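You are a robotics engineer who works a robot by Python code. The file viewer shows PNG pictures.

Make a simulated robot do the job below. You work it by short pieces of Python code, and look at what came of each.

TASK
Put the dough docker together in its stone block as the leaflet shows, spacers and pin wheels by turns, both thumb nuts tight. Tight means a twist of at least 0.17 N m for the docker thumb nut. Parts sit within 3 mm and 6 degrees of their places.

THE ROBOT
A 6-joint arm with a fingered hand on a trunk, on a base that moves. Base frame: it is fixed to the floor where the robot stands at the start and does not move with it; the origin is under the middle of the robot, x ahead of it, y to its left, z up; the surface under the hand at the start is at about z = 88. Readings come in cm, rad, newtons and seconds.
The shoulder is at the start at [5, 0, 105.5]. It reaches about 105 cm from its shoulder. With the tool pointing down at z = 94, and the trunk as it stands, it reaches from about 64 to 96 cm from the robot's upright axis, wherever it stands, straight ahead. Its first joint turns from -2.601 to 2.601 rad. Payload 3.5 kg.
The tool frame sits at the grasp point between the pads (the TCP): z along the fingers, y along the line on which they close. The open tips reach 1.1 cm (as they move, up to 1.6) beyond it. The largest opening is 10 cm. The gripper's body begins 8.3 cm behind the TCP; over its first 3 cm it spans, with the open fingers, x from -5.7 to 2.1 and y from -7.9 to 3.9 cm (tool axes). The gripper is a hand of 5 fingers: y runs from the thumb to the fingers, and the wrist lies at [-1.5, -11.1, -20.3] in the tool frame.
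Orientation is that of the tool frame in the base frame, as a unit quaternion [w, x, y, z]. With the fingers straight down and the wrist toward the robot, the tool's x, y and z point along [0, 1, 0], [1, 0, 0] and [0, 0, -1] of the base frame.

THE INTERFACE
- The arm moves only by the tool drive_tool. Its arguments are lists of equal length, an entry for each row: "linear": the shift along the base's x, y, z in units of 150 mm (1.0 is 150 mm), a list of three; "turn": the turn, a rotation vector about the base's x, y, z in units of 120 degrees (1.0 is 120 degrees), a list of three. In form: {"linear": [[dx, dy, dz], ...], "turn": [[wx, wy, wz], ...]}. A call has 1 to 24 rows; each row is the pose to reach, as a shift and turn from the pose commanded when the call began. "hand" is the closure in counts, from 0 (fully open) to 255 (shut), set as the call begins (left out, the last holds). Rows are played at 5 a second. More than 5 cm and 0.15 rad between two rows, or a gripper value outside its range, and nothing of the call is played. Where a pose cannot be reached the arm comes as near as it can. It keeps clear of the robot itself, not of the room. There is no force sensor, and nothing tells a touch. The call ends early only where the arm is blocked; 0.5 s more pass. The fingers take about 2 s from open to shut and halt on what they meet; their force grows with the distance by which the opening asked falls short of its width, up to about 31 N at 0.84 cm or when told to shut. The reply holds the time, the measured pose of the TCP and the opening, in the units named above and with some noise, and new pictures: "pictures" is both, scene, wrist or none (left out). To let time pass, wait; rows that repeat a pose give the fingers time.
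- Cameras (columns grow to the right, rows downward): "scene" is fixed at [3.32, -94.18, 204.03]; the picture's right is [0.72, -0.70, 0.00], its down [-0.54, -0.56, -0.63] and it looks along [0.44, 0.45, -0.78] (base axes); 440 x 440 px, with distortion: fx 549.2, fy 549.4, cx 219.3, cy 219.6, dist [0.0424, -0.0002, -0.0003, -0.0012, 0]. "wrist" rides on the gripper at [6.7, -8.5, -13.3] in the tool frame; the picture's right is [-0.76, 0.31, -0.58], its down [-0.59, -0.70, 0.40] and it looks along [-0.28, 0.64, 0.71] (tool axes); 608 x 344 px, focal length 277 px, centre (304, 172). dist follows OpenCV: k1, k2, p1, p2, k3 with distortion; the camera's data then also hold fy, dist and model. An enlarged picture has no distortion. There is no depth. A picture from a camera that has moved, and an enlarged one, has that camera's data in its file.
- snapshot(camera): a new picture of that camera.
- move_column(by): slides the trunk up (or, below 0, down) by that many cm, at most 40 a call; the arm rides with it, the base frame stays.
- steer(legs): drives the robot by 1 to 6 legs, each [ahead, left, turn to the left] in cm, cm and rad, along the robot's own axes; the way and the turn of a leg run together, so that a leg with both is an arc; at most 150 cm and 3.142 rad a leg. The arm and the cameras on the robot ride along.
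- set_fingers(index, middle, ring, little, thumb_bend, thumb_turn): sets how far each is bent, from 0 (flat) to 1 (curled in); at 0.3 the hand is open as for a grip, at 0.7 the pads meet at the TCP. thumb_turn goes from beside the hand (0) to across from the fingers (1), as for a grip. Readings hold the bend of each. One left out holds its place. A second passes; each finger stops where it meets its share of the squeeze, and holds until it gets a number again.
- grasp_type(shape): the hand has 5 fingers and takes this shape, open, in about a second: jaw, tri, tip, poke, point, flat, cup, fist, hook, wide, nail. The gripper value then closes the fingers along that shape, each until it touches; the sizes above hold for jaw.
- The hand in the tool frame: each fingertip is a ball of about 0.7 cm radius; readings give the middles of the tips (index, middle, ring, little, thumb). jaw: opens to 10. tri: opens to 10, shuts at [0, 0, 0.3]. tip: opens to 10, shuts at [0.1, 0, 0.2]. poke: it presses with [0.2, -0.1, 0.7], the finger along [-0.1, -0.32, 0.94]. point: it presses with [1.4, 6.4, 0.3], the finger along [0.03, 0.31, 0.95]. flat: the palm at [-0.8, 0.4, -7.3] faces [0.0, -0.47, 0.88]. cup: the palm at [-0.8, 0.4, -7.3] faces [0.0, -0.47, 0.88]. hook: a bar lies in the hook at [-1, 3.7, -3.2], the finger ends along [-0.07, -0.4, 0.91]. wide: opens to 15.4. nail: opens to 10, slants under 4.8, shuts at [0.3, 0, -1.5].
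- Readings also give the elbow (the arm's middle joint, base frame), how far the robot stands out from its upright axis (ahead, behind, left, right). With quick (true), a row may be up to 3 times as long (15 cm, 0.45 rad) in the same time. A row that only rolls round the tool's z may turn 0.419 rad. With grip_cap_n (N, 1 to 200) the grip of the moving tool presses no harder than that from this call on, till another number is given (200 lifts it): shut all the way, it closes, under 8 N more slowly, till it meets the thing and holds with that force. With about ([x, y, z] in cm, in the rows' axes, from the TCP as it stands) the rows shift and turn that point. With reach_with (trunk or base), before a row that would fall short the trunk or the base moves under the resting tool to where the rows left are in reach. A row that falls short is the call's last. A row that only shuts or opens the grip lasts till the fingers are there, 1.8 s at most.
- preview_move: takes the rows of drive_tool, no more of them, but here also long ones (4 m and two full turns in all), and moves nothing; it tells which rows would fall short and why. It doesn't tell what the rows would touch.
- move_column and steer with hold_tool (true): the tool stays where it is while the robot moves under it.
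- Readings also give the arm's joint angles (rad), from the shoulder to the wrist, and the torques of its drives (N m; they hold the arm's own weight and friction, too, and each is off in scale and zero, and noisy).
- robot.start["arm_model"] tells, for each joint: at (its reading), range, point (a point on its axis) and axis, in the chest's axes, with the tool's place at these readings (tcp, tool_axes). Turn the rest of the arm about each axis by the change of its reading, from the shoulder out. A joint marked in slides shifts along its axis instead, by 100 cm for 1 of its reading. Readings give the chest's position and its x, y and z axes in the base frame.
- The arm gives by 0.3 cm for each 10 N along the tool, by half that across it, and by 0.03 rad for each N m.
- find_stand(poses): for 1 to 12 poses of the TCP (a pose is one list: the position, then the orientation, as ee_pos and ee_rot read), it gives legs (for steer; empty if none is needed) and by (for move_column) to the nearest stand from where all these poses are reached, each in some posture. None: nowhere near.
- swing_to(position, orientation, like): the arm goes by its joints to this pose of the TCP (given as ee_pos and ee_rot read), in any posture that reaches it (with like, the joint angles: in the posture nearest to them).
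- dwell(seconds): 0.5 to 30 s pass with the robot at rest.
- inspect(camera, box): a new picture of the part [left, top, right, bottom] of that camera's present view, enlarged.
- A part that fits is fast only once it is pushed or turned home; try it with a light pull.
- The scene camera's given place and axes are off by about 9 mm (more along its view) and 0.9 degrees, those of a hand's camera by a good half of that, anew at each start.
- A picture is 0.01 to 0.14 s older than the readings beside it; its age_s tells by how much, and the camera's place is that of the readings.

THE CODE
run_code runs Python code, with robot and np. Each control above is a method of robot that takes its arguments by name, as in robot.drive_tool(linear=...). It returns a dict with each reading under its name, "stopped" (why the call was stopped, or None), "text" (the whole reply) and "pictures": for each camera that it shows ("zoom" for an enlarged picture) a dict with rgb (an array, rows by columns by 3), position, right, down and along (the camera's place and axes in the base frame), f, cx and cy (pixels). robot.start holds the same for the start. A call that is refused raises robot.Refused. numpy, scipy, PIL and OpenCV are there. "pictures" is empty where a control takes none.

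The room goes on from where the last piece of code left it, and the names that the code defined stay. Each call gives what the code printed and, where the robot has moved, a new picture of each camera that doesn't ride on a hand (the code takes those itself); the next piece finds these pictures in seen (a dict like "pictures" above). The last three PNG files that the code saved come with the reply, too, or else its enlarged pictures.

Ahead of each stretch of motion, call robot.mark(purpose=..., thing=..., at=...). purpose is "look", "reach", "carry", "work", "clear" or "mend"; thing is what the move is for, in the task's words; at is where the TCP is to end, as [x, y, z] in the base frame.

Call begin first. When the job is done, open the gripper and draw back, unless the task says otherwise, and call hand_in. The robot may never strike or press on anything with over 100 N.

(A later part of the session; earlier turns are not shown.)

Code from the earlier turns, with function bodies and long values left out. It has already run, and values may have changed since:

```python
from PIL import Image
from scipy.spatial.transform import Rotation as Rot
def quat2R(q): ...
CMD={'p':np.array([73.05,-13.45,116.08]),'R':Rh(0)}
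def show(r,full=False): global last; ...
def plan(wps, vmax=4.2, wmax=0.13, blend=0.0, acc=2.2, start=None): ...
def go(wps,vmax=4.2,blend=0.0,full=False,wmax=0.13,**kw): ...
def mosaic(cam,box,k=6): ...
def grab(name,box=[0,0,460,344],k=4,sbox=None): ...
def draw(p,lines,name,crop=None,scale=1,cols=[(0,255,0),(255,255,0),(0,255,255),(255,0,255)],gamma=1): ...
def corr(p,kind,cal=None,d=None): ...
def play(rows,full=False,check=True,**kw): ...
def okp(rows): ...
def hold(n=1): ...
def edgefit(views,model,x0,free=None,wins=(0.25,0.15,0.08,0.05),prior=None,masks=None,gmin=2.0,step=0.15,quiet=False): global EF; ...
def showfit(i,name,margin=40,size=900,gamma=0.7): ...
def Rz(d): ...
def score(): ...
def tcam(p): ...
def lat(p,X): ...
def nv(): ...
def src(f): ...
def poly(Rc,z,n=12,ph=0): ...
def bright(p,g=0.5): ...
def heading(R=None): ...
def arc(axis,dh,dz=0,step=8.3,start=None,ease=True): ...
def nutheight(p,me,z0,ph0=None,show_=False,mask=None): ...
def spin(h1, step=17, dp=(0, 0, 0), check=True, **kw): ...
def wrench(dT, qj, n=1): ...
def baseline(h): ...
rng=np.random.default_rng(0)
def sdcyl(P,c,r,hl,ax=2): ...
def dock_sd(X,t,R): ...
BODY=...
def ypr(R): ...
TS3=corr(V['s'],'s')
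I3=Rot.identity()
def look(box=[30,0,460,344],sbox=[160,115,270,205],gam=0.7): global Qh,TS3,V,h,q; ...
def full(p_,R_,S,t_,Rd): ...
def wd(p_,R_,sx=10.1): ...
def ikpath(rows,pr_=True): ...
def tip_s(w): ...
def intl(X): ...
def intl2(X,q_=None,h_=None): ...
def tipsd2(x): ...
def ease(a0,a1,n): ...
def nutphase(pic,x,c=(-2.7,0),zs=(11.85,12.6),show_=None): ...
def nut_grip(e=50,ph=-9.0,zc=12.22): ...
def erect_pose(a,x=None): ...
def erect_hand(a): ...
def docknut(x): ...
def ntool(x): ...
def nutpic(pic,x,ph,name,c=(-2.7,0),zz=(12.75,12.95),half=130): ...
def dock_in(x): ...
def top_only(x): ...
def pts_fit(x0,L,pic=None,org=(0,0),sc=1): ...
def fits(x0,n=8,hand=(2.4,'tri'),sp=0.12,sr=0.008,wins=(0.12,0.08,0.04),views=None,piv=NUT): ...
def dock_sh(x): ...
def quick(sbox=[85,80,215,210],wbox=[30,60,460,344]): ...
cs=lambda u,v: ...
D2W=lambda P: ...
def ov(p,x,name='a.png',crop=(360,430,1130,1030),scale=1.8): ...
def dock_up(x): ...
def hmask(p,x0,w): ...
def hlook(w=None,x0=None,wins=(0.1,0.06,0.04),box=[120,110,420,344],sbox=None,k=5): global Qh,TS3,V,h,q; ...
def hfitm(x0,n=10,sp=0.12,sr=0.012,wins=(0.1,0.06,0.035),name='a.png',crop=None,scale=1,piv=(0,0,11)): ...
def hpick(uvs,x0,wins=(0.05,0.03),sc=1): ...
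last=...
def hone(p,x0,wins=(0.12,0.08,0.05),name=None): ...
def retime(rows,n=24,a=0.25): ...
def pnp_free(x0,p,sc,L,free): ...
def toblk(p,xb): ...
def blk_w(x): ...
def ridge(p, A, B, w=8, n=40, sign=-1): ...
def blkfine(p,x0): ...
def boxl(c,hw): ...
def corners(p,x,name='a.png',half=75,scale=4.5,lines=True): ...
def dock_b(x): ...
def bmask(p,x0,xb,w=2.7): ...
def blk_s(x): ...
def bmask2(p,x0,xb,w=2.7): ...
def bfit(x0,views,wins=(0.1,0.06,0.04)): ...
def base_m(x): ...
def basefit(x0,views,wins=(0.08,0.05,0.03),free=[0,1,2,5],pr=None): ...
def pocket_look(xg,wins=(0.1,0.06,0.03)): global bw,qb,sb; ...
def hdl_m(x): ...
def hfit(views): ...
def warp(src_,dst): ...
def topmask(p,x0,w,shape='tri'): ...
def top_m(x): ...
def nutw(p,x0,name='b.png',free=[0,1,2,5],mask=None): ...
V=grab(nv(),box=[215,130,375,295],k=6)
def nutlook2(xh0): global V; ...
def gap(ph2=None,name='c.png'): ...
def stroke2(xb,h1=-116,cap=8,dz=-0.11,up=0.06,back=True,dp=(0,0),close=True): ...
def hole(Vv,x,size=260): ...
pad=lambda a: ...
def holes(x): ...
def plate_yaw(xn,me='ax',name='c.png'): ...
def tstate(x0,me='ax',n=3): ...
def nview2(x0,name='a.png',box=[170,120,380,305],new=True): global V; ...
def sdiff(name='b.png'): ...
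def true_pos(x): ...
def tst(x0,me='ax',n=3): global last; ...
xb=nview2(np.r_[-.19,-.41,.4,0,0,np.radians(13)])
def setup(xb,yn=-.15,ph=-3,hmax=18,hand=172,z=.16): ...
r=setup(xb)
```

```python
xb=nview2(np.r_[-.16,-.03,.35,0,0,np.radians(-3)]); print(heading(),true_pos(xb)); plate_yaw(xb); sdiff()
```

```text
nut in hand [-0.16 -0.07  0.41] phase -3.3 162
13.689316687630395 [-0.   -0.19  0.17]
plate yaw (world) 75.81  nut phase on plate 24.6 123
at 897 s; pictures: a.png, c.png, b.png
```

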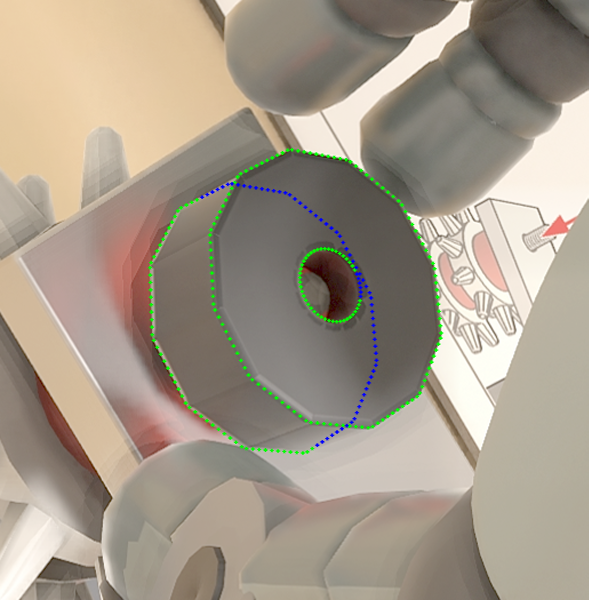

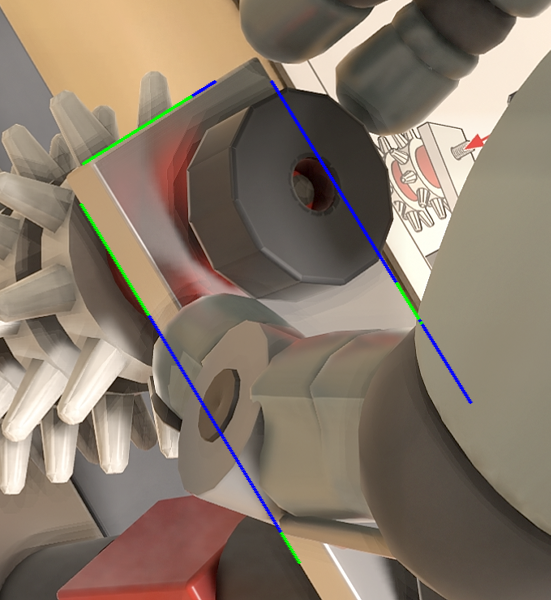

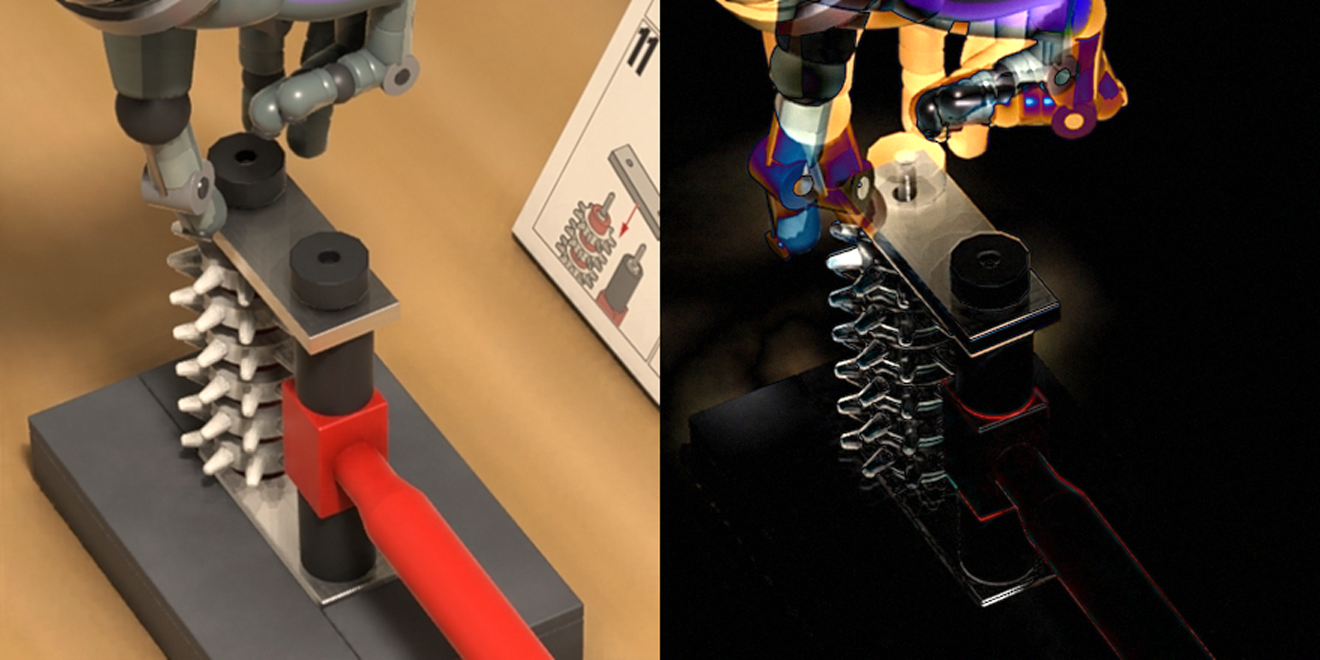

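```python
ANG=[24.]
def jerk(W=21,cap=28,nh=3,back=10,me='ax',prev=None):
    A=[0]*nh+[W/3,2*W/3,W,W,W-back/2,W-back]
    r=robot.drive_tool(linear=[[0,0,0]]*len(A),turn=[[0,0,-a/120] for a in A],hand=255,grip_cap_n=cap); CMD['R']=Rz(-A[-1])*CMD['R']; show(r); print(r['fingertips'][:2],r['fingertips'][4],r['joint torques'])
    r=play(hold(1),hand=172,check=False)
    x=nview2(np.r_[-.16,-.05,.4,0,0,0]); print(true_pos(x)); plate_yaw(x,me); sdiff(); return x
xb=jerk()
```

```text
t 900.0 pos [82.4, -2.64, 103.68] err [ 0.17 -0.03  0.02] rot(deg) [-0.8  -0.34  0.07] w 1.29 stopped None
[[0.44, 1.51, 0.4], [-0.86, 1.03, 0.25]] [0.34, -1.67, 0.18] [-0.95, 16.67, -0.63, -0.43, 0.97, 0.34, 0.05]
t 901.7 pos [82.33, -2.62, 103.63] err [ 0.1  -0.01 -0.03] rot(deg) [-0.64 -0.18 -0.1 ] w 3.43 stopped None
nut in hand [-0.12  0.01  0.42] phase 8.1 167
[ 0.04 -0.11  0.18]
plate yaw (world) 76.22  nut phase on plate 24.5 118
at 902 s; pictures: scene, a.png, c.png, b.png
```

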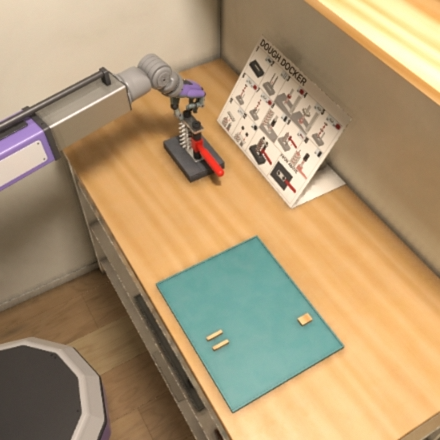

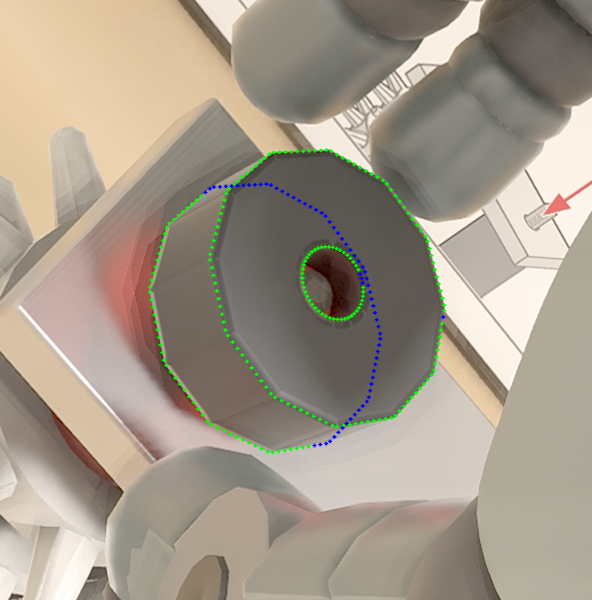

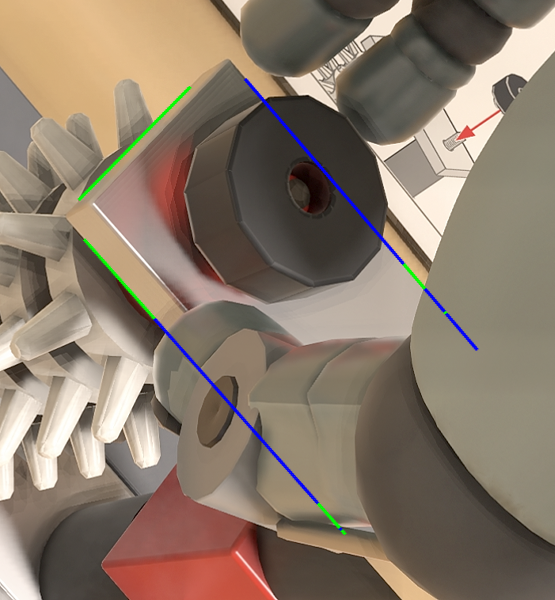

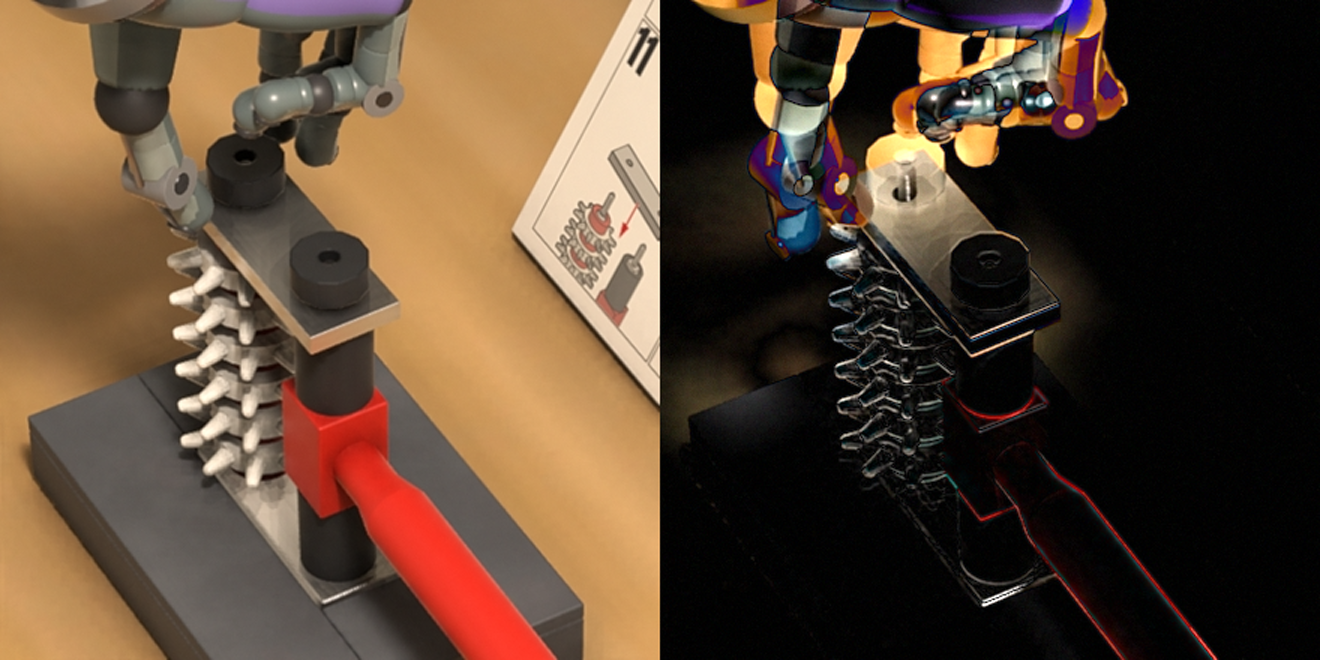

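```python
def Rside(A,p=10):
    A,p=np.radians([A,p]); z=np.array([np.cos(A)*np.cos(p),np.sin(A)*np.cos(p),-np.sin(p)]); y=np.array([-np.sin(A),np.cos(A),0]); return Rot.from_matrix(np.c_[np.cross(y,z),y,z])
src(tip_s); print(BODY)
c=true_pos(xb); N2=np.array(last['ee_pos'])+Rz(heading()).apply(c); print(N2)
N2=np.array([82.27,-2.72,103.84]); N1=N2-Rz(76).apply([5.4,0,0]); XDK=(N1+N2)/2-[0,0,12.76]; RDK=Rz(76)
def side_pose(N,A,p=10,dz=0,off=(0,0)):
    R=Rside(A,p); return N+[0,0,-.48+dz]-R.apply([.12,off[0],.29+off[1]]),R
def clr2(p_,R_,w):
    S=tip_s(w); X=p_+R_.apply(S[:,:3]); o=full(p_,R_,S,XDK,RDK); P=RDK.inv().apply(X-XDK); o['nut2']=float((sdcyl(P,np.array([2.7,0,12.0]),1.25,.75)-S[:,3]).min().round(2)); o.pop('stud'); return o
for N,As in((N2,(-51,-64,-78)),(N1,(22,10,-5,-15))):
    for A in As:
        p_,R_=side_pose(N,A); print(A,wd(p_,R_,5.1),{k:v for k,v in clr2(p_,R_,3.4).items() if v<4})
pS,RS=side_pose(N2,-51.3)
rows=plan([(CMD['p']+[0,0,2.6],None),(pS+[0,0,3.4],RS)],vmax=2.0,wmax=.12,blend=.6); print(len(rows),okp(rows)[1]); J=ikpath(rows+[(pS,RS)]+[side_pose(N2,A) for A in range(-56,-82,-5)]); print(J.round(2))
print([min(clr2(p_,R_,3.4).values()) for p_,R_ in rows],min(clr2(*rows[-1],10).items(),key=lambda kv:kv[1]))
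```

```text
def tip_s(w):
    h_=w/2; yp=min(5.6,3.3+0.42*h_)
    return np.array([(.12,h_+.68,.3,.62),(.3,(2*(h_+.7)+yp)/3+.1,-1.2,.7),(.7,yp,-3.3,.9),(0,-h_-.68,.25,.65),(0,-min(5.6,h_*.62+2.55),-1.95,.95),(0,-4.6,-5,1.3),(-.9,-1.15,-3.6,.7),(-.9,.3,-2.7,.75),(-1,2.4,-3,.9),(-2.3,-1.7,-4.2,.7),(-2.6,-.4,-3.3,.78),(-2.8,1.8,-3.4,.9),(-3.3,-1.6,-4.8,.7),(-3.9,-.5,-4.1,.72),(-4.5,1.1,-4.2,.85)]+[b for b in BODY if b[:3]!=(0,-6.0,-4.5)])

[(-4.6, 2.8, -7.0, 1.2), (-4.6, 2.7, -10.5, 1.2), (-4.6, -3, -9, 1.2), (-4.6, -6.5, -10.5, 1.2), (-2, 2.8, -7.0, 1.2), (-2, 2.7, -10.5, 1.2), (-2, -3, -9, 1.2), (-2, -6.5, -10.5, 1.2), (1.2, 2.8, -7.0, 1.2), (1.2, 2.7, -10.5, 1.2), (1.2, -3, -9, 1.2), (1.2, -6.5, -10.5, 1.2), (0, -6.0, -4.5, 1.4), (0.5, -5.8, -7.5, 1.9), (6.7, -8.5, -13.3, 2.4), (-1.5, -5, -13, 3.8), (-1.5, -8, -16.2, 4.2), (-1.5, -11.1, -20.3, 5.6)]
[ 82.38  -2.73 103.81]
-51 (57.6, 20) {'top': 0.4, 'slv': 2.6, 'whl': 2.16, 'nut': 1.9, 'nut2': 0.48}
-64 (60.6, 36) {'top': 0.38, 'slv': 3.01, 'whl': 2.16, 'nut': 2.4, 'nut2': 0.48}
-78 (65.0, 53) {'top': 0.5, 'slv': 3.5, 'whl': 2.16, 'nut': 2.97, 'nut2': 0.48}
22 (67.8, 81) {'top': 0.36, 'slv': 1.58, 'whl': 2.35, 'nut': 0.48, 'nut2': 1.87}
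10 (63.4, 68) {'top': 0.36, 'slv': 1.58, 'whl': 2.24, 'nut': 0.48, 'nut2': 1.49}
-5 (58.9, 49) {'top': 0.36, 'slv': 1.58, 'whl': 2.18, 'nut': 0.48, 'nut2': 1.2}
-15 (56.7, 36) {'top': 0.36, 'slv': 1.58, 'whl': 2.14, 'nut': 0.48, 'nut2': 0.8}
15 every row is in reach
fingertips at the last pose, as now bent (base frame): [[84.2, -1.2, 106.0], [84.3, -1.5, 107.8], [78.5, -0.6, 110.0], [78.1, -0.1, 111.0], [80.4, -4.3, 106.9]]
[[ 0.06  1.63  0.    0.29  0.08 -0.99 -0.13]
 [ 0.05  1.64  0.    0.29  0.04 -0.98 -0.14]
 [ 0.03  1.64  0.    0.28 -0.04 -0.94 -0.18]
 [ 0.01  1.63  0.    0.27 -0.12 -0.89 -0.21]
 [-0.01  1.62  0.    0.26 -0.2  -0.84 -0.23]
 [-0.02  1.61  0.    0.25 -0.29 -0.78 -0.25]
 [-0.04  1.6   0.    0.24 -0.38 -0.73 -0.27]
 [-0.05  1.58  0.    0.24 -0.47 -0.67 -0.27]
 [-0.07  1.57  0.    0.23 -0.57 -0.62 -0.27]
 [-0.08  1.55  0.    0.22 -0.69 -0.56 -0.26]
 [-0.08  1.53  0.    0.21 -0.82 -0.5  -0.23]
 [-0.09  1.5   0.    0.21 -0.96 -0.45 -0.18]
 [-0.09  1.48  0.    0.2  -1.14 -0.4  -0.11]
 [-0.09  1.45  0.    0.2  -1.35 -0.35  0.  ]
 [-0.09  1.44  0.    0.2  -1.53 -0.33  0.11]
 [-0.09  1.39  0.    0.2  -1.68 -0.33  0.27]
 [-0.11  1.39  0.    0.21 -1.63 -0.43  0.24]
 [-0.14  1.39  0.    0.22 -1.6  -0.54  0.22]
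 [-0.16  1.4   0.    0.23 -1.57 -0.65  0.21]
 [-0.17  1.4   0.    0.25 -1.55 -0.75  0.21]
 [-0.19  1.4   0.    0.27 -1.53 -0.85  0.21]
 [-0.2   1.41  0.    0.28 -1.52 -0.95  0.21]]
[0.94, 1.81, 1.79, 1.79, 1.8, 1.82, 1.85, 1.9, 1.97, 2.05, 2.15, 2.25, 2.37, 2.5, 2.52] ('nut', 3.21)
at 902 s; pictures: scene
```

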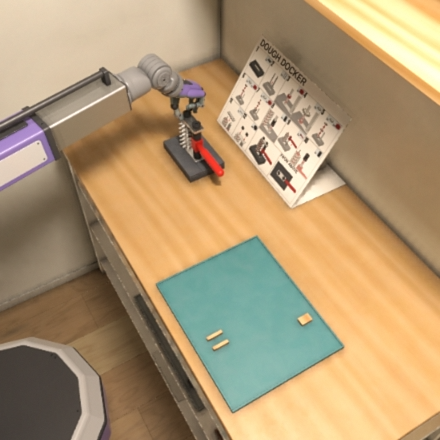

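```python
robot.mark(purpose='reach',thing='second thumb nut (side pinch to tighten)',at=pS.round(1).tolist())
r=play(rows); r=robot.grasp_type(shape='tip'); show(r)
r=play([(pS+[0,0,z],RS) for z in(3.3,3.1,2.9,2.6,2.3,2.0,1.8,1.6)],hand=165); print(r['fingertips'],r['joint torques'])
look(box=[150,80,460,344],sbox=[150,80,233,168]); draw(TS3,[],'b.png',scale=1.8)
```

```text
t 905.3 pos [82.13, -2.43, 107.06] err [0.03 0.08 0.13] rot(deg) [-0.27 -0.7   0.17] w 3.38 stopped None
t 906.2 pos [82.14, -2.42, 106.88] err [ 0.04  0.09 -0.05] rot(deg) [-0.34 -0.67  0.11] w 9.91 stopped None
t 909.5 pos [82.21, -2.42, 105.21] err [0.11 0.09 0.08] rot(deg) [-0.45 -0.52  0.09] w 3.43 stopped None
[[0.01, 2.51, 0.3], [-0.93, -1.26, -3.21], [-2.42, -1.58, -4.13], [-3.27, -1.61, -5.0], [0.09, -2.56, 0.32]] [-0.16, 14.58, -0.74, -6.98, -0.02, -0.47, -0.04]
[[0.01, 2.51, 0.3], [-0.93, -1.26, -3.21], [-2.42, -1.58, -4.13], [-3.27, -1.61, -5.0], [0.09, -2.56, 0.32]]
at 910 s; pictures: scene, a.png, b.png
```

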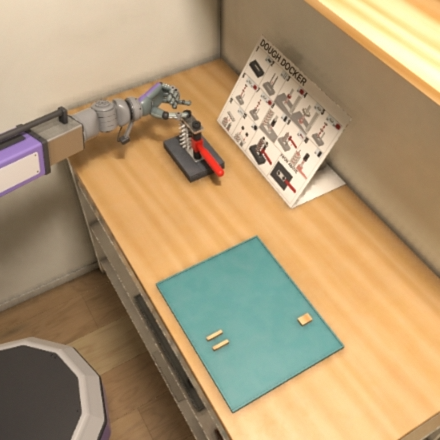

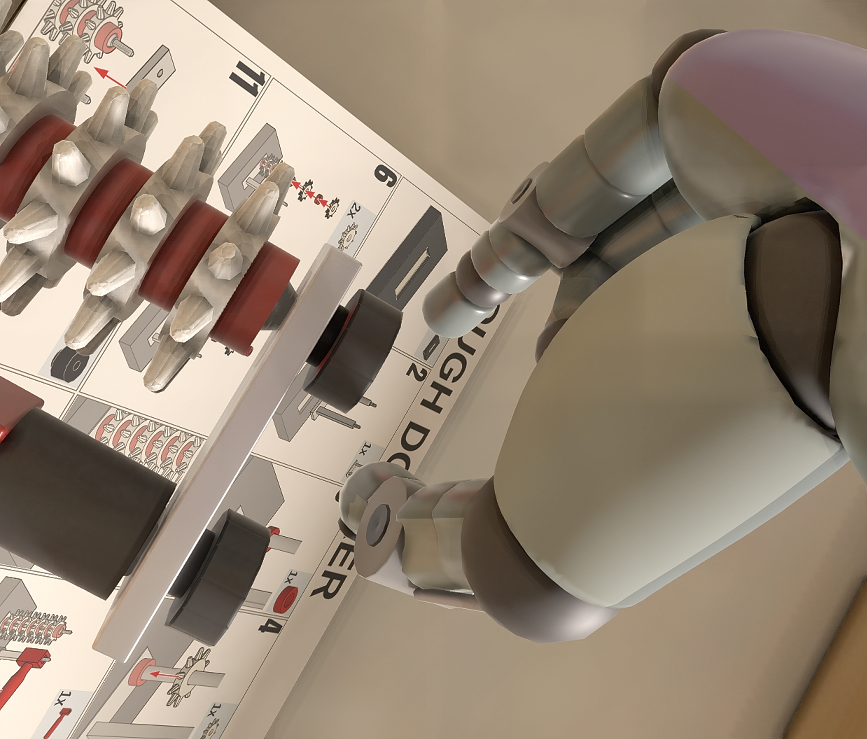

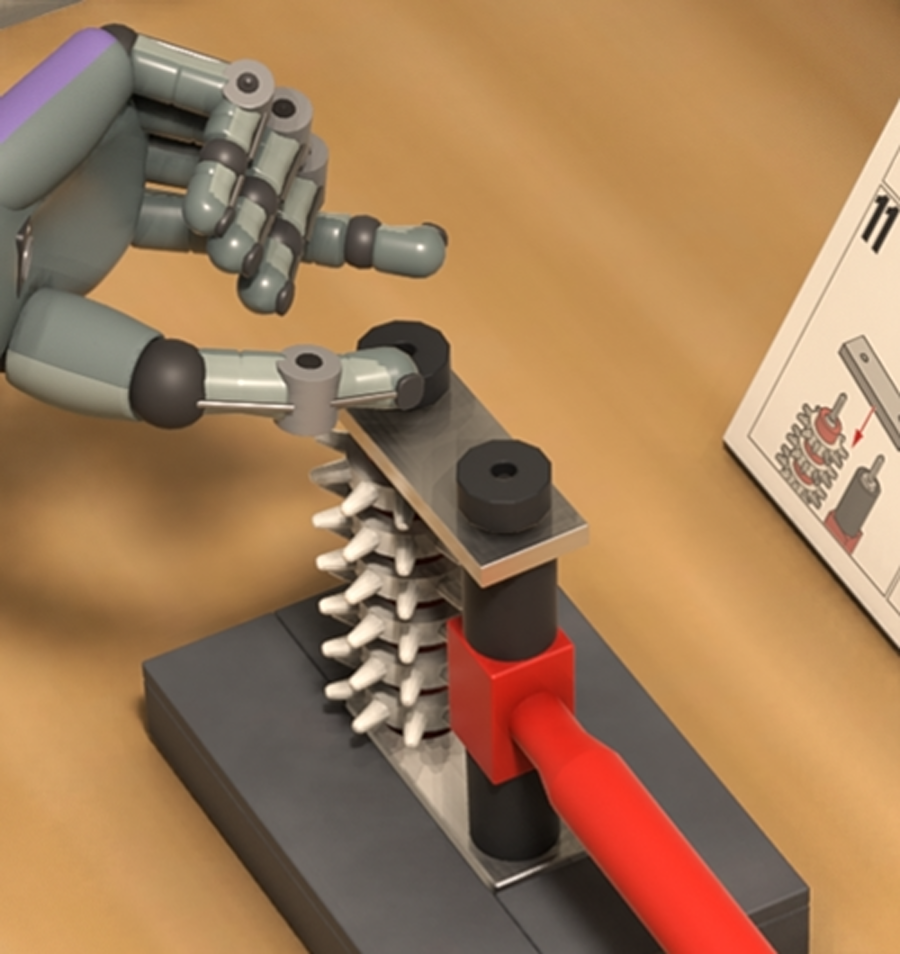

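```python
def side_m(x):
    # origin: centre of the line between both nut tops
    o=[('box',[x[6],x[7],-1.76],[4.3,1.62,.3],.05)]
    for s_ in(-2.7,2.7): o+=[('cyl',[s_,0,-.9],[s_,0,-.1],1.245),('near',[s_,0,-.02],1.23),('far',[s_,0,-.98],1.23)]
    return o
def side_fit(name='a.png',d0=(0,0,0)):
    t=bright(tcam(V['w']),.7); Rt=quat2R(last['ee_rot']); best=None; S=tip_s(last['gripper_width'])
    for k in range(6):
        x0=np.r_[Rt.inv().apply((N1+N2)/2+d0+rng.normal(0,.1,3)*(k>0)-last['ee_pos']),(Rt.inv()*RDK).as_rotvec(),.1,.07]; R0=Rot.from_rotvec(x0[3:6]); c=R0.inv().apply(t['position']-x0[:3])
        def mk_(uv,P):
            d=c-P; d/=np.linalg.norm(d,axis=1)[:,None]; X=(P[:,None]+d[:,None]*np.arange(.5,9,.15)[None,:,None]); o=dock_sd(X.reshape(-1,3)+[0,0,12.76],np.zeros(3),I3); o['n2']=sdcyl(X.reshape(-1,3),np.array([2.7,0,-.5]),1.25,.5); ok=~(np.min(list(o.values()),0).reshape(X.shape[:2])<-.05).any(1)
            Pw=x0[:3]+R0.apply(P); dw=R0.apply(d)
            for si in S:
                if si[2]<-12: continue
                tt=np.clip(((si[:3]-Pw)*dw).sum(1),0,20); ok&=np.linalg.norm(Pw+dw*tt[:,None]-si[:3],axis=1)>si[3]+.3
            return ok
        x=edgefit([t],side_m,x0,wins=(.2,.12,.06,.04),step=.05,gmin=1,masks=[mk_],quiet=True,prior=lambda y:np.r_[(y[6:]-[.1,.07])/.01,(Rot.from_rotvec(y[3:6])*R0.inv()).as_rotvec()/.003]); s=score()
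        if best is None or s>best[0]: best=(s,x,showfit(0,None,size=900,margin=100,gamma=1))
    s,x,im=best; Image.fromarray(im).save(name); R=Rot.from_rotvec(x[3:6]); a,b=[x[:3]+R.apply([s_,0,-.5]) for s_ in(-2.7,2.7)]
    print(s,'nut1 mid in tool',a.round(2),'nut2 mid in tool',b.round(2),'world top2',(last['ee_pos']+Rt.apply(b)+[0,0,.5]).round(2),'ypr',ypr(Rt*R).round(1)); return a,b
a_,b_=side_fit()
sG=bright(TS3,.8); f=np.array(last['fingertips']); Rt=quat2R(last['ee_rot']); print(nutheight(TS3,'sq',103.85)[:3])
draw(sG,[np.array([last['ee_pos']+Rt.apply(f[i])]) for i in(0,4)]+[N2[None],N1[None]],'b.png',crop=(120,90,330,300),scale=4)
```

```text
587 nut1 mid in tool [ 1.2  -4.33  3.63] nut2 mid in tool [1.71 0.08 0.54] world top2 [ 82.43  -2.57 103.93] ypr [74.1  0.1 88.1]
nut top - stud top 0.471 lateral 0.037 phase 15.4 score 128
[ 80.73  -8.   104.01]
at 910 s; pictures: a.png, c.png, b.png
```

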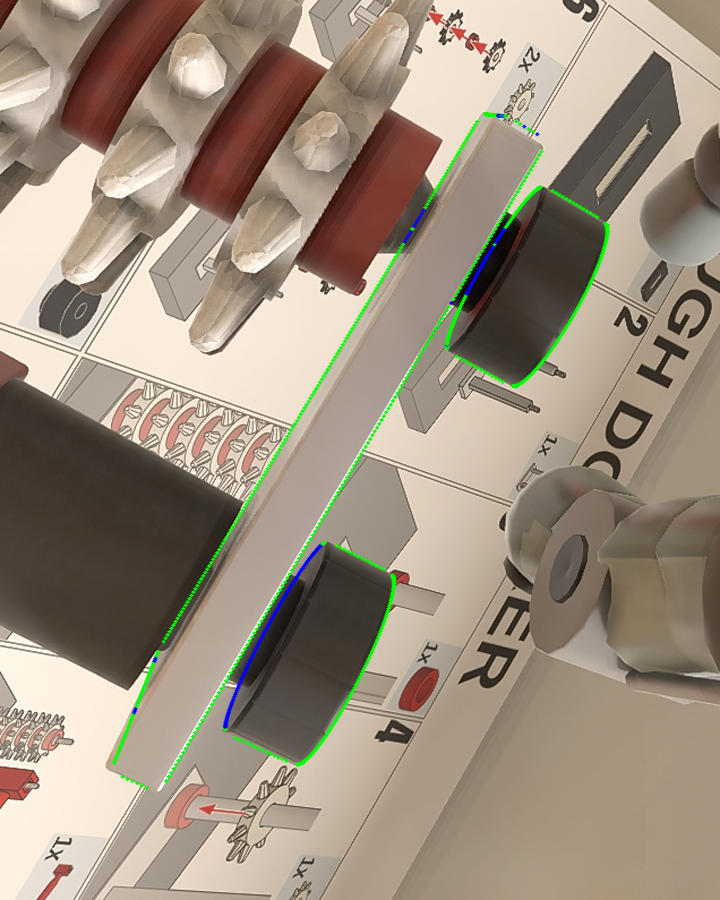

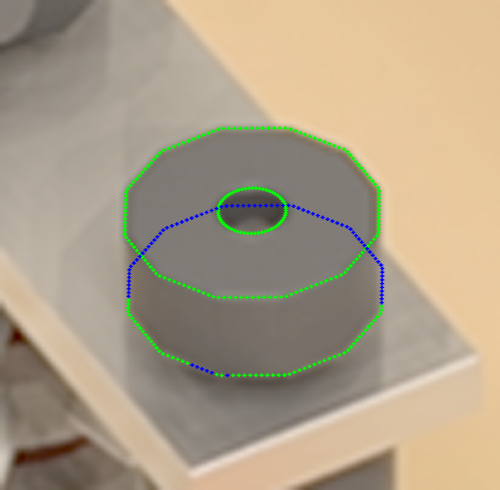

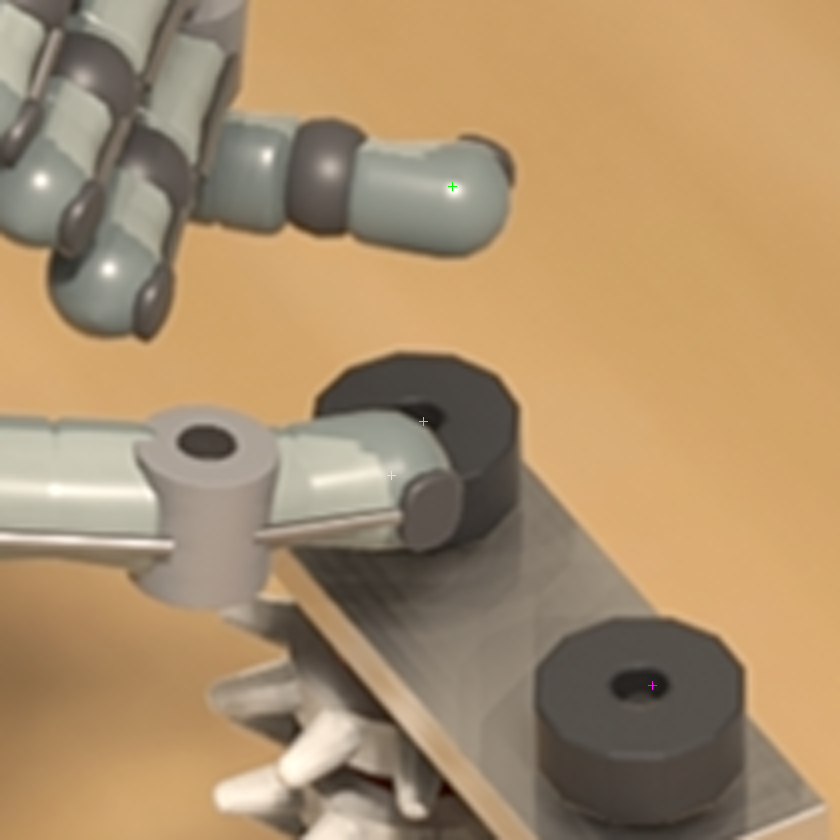

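```python
dp=CMD['R'].apply(b_-[0.05,-0.02,0.31]); print(dp)
r=go([(CMD['p']+dp,None)],vmax=0.6); print(r['fingertips'][0],r['fingertips'][4],r['joint torques'])
def slook(name='a.png'):
    global V,TS3
    V=grab(nv(),box=[170,110,380,330],k=6,sbox=[165,95,238,168]); TS3=corr(V['s'],'s'); o=side_fit(name); draw(bright(TS3,.75),[],'b.png',crop=(20,0,270,230),scale=4); return o
a_,b_=slook()
```

```text
[ 0.04  0.11 -1.68]
t 910.5 pos [82.19, -2.43, 103.57] err [ 0.05 -0.02  0.12] rot(deg) [-0.45 -0.52  0.09] w 3.43 stopped None
[0.01, 2.51, 0.3] [0.09, -2.56, 0.32] [0.19, 14.71, -0.24, -6.81, 0.11, -0.51, -0.09]
445 nut1 mid in tool [-0.39 -4.46  3.49] nut2 mid in tool [ 0.17 -0.16  0.27] world top2 [ 82.21  -2.72 103.86] ypr [76.1 -0.2 88.3]
at 910 s; pictures: scene, a.png, b.png
```

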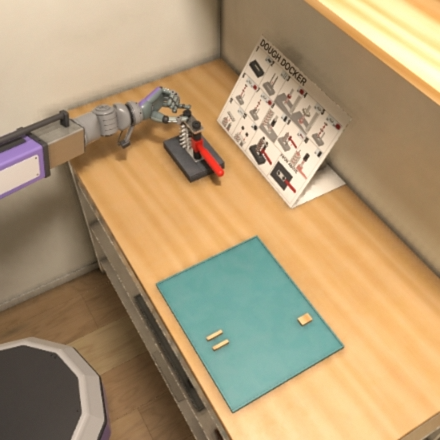

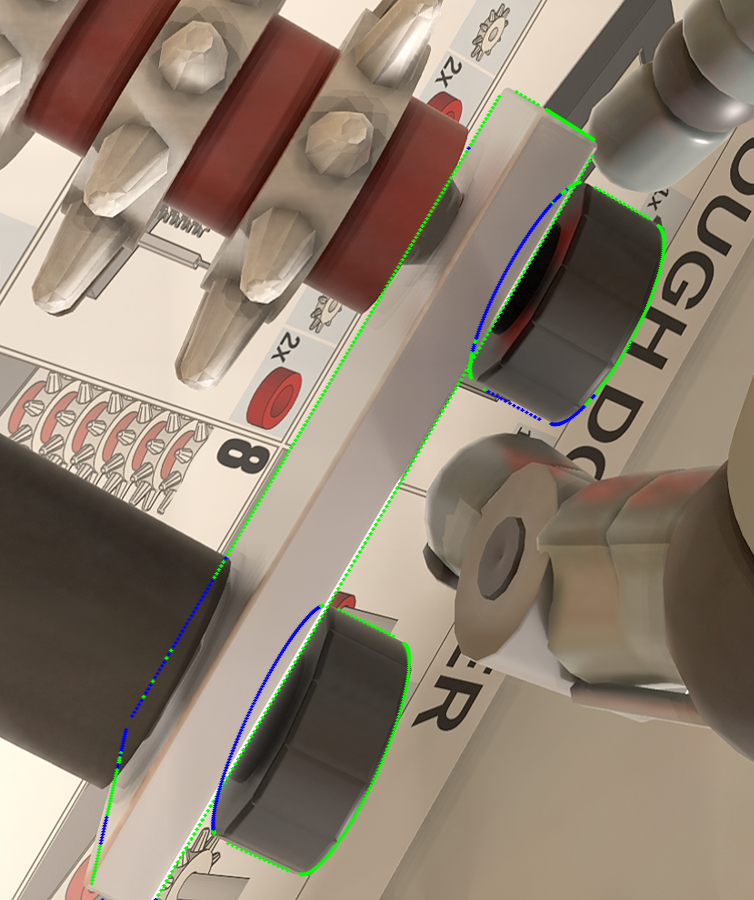

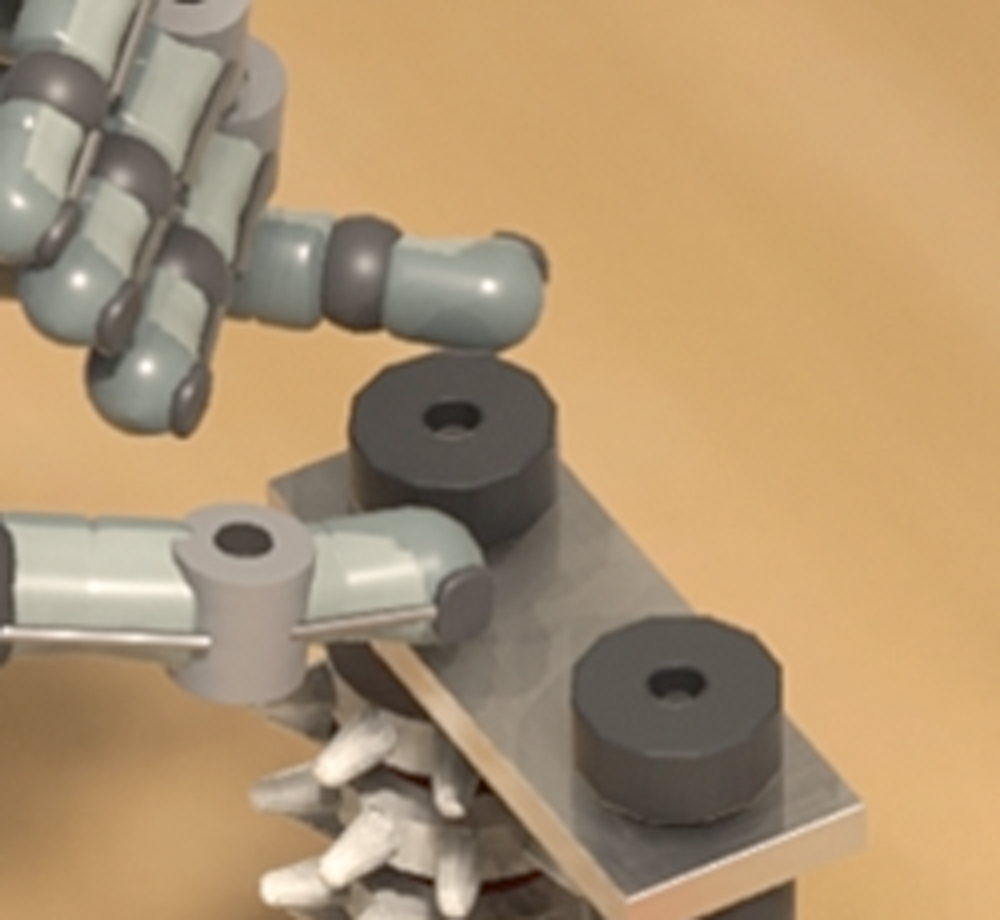

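```python
def sphase(N,name='c.png',n=3):
    out=[]; I=[]
    for k in range(n):
        p=bright(TS3 if k==0 else corr(mosaic('scene',[165,95,238,168]),'s'),.6); ns,ds=lat(p,N); best=None
        for ph in(0,10,20):
            x0=np.r_[N,0,0,np.radians(ph)]; m=lambda x:poly(1.24,-.02)+[('circ',[0,0,0],.33)]
            x=edgefit([p],m,x0,free=[0,1,5],wins=(.25,.12,.06,.04),step=.04,gmin=.5,quiet=True); s=score()
            if best is None or s>best[0]: best=(s,x,showfit(0,None,size=420,margin=25,gamma=1))
        out.append(np.degrees(best[1][5])%30)
    Image.fromarray(best[2]).save(name); print('scene phase',np.round(out,1),'xy',best[1][:2].round(2),best[0]); return out
sphase(N1); sphase(N2)
dp=CMD['R'].apply([.1,-.1,0])
robot.mark(purpose='work',thing='second thumb nut (tighten)',at=(CMD['p']+dp).round(1).tolist())
r=play([(CMD['p']+dp,CMD['R'])],check=False)
r=play(hold(7),hand=255,grip_cap_n=24,check=False); print(r['fingertips'][0],r['fingertips'][4],r['joint torques'])
a_,b_=slook(); sphase(N2)
```

```text
scene phase [13.7 13.8 13.8] xy [80.86 -7.85] 137
scene phase [10.7 10.7 10.7] xy [82.22 -2.63] 126
t 911.0 pos [82.11, -2.37, 103.53] err [0.06 0.09 0.18] rot(deg) [-0.35 -0.47 -0.02] w 3.43 stopped None
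t 913.4 pos [82.12, -2.39, 103.52] err [0.07 0.07 0.17] rot(deg) [-0.39 -0.55  0.01] w 1.98 stopped None
[0.11, 1.58, 0.35] [-0.06, -1.7, 0.24] [-0.77, 15.2, -0.75, -6.27, 0.04, -0.42, 0.01]
410 nut1 mid in tool [-0.48 -4.4   3.3 ] nut2 mid in tool [ 0.07 -0.08  0.11] world top2 [ 82.12  -2.51 103.93] ypr [75.5 -0.1 88.4]
scene phase [10.4 10.2  9.8] xy [82.14 -2.61] 97
at 913 s; pictures: scene, a.png, b.png, c.png
```

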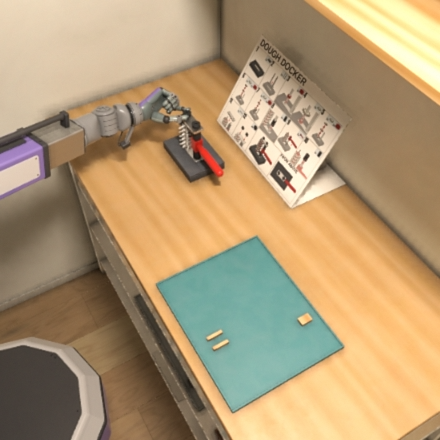

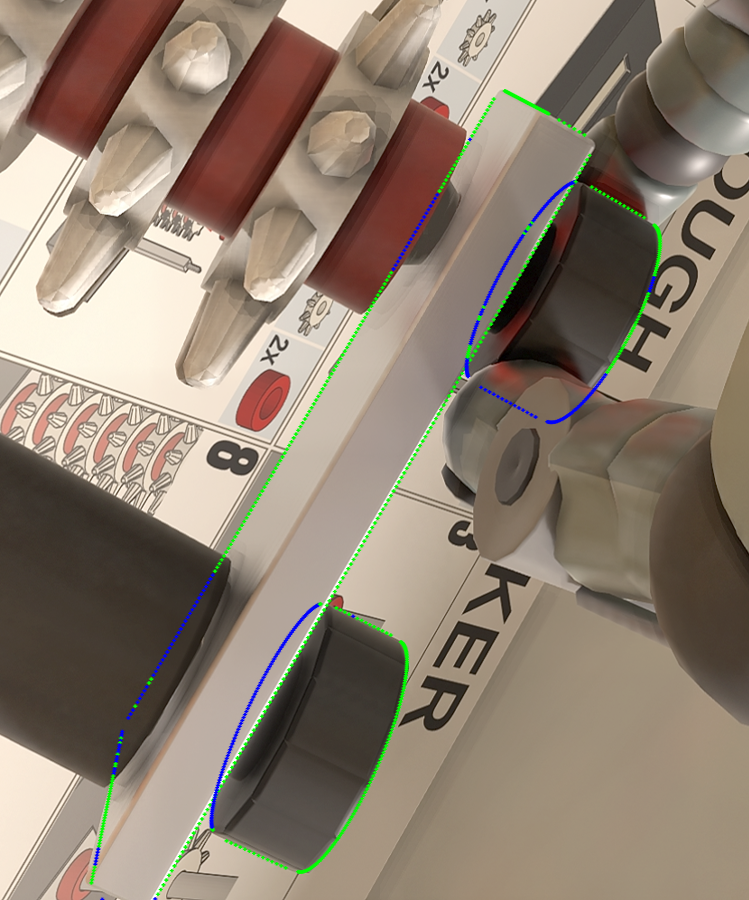

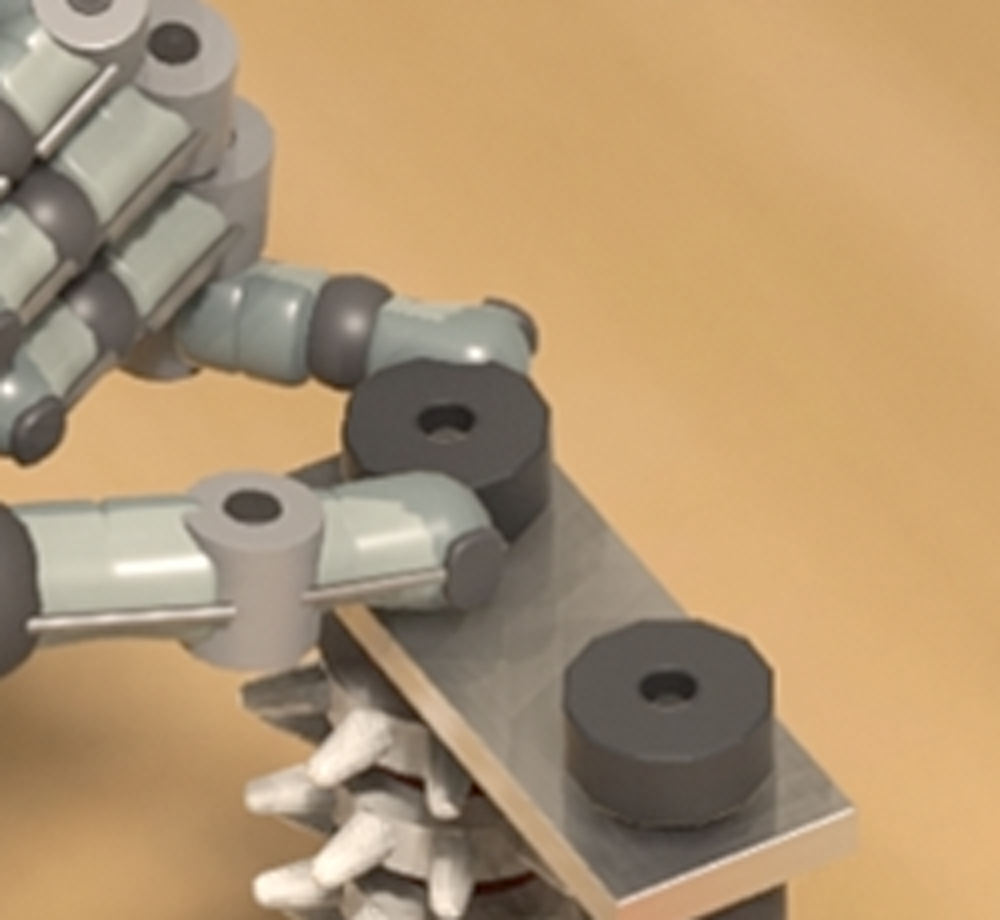

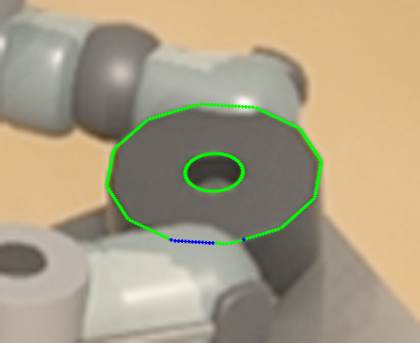

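```python
def sideA(): z=CMD['R'].apply([0,0,1]); return np.degrees(np.arctan2(z[1],z[0]))
T_0=np.array(last['joint torques'])
ax=CMD['p']+CMD['R'].apply([.07,-.06,.22])
r=play(arc(ax,-10,step=4),check=False); print(sideA(),r['fingertips'][0],r['fingertips'][4],r['joint torques'])
a_,b_=slook(); sphase(N2)
```

```text
t 914.5 pos [82.19, -2.52, 103.36] err [ 0.1  -0.07  0.01] rot(deg) [-0.54 -0.38  0.56] w 1.88 stopped None
-61.29999999999999 [0.11, 1.58, 0.35] [-0.06, -1.7, 0.24] [0.83, 14.21, -0.34, -7.47, 0.3, -0.76, 0.01]
426 nut1 mid in tool [-0.64 -3.9   3.91] nut2 mid in tool [ 0.02 -0.17  0.07] world top2 [ 82.08  -2.66 103.83] ypr [75.5 -0.3 88.7]
scene phase [8.7 8.8 8.7] xy [82.17 -2.65] 86
at 914 s; pictures: scene, a.png, b.png, c.png
```

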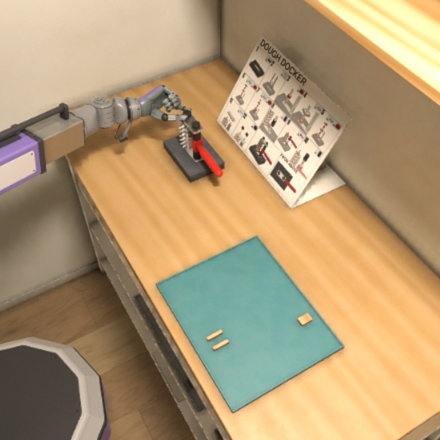

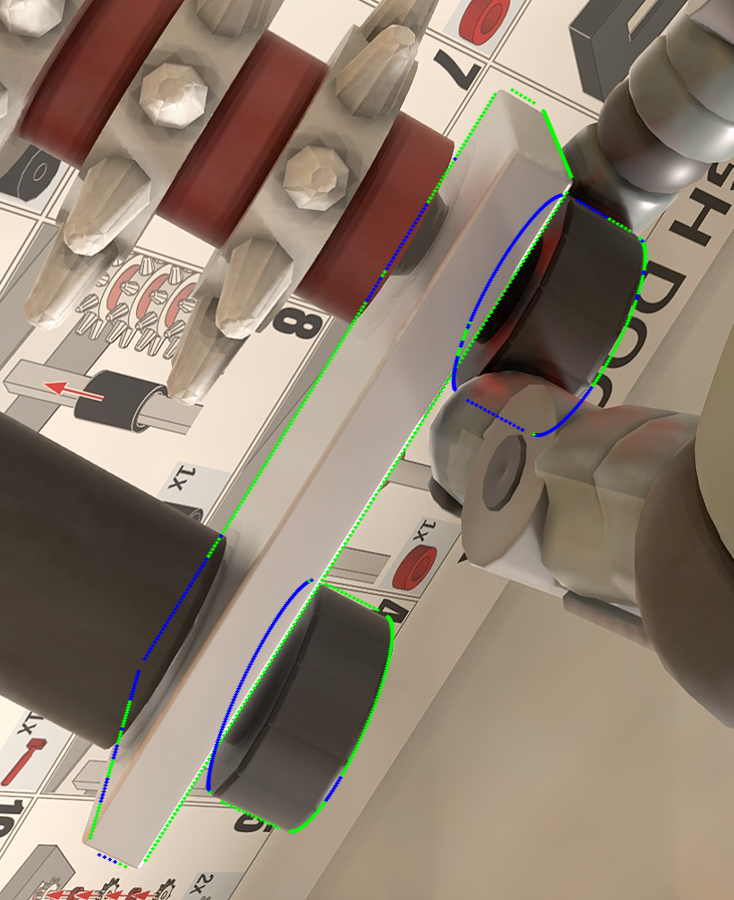

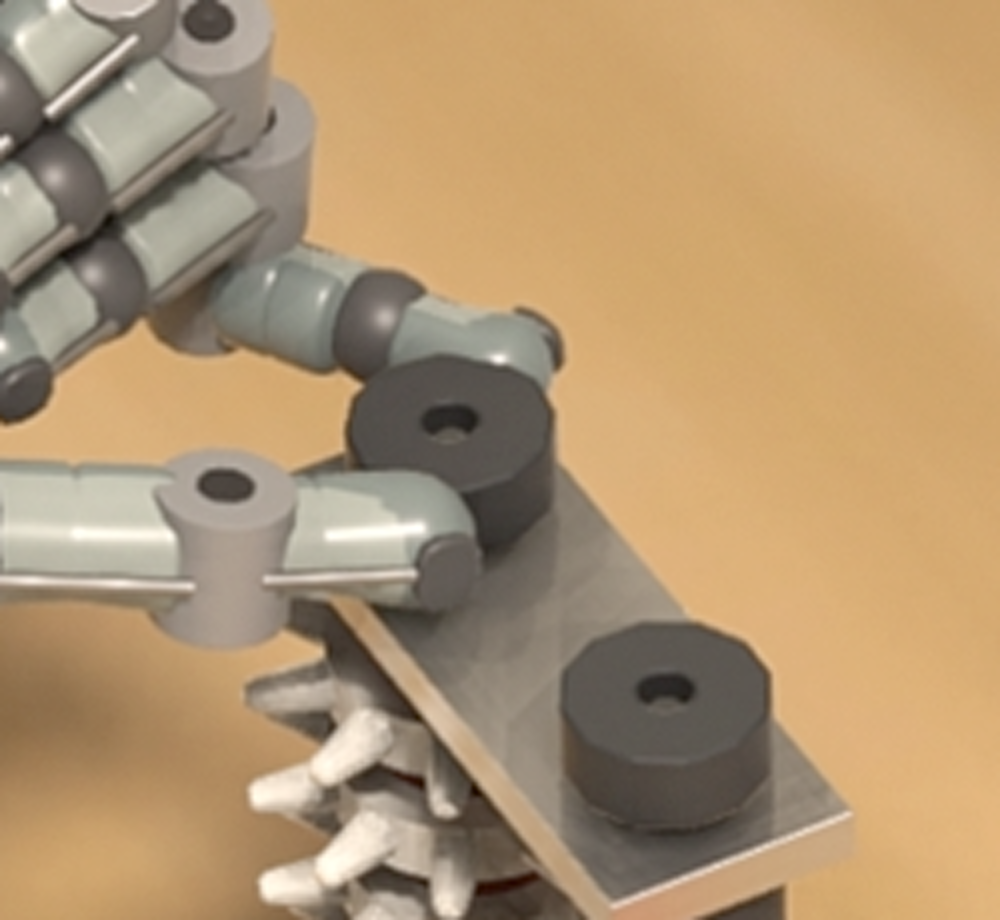

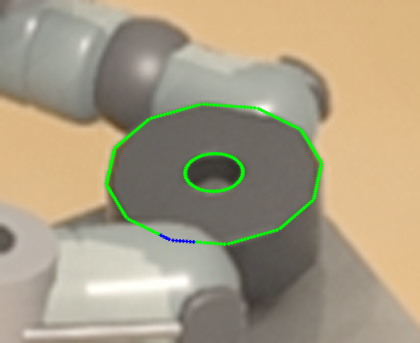

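```python
r=play(hold(1),hand=170,check=False); print(r['fingertips'][0],r['fingertips'][4])
a_,b_=slook(); ph=np.mean(sphase(N2)); print(sideA())
```

```text
t 916.0 pos [82.15, -2.57, 103.31] err [ 0.06 -0.12 -0.04] rot(deg) [-0.46 -0.22  0.35] w 3.77 stopped None
[-0.03, 2.41, 0.36] [0.02, -2.58, 0.37]
0 nut1 mid in tool [-0.71 -3.75  4.01] nut2 mid in tool [-0.09  0.05  0.22] world top2 [ 82.31  -2.75 103.86] ypr [74.3  0.1 88.1]
scene phase [8.5 8.5 8.4] xy [82.22 -2.67] 115
-61.29999999999999
at 916 s; pictures: scene, a.png, b.png, c.png
```

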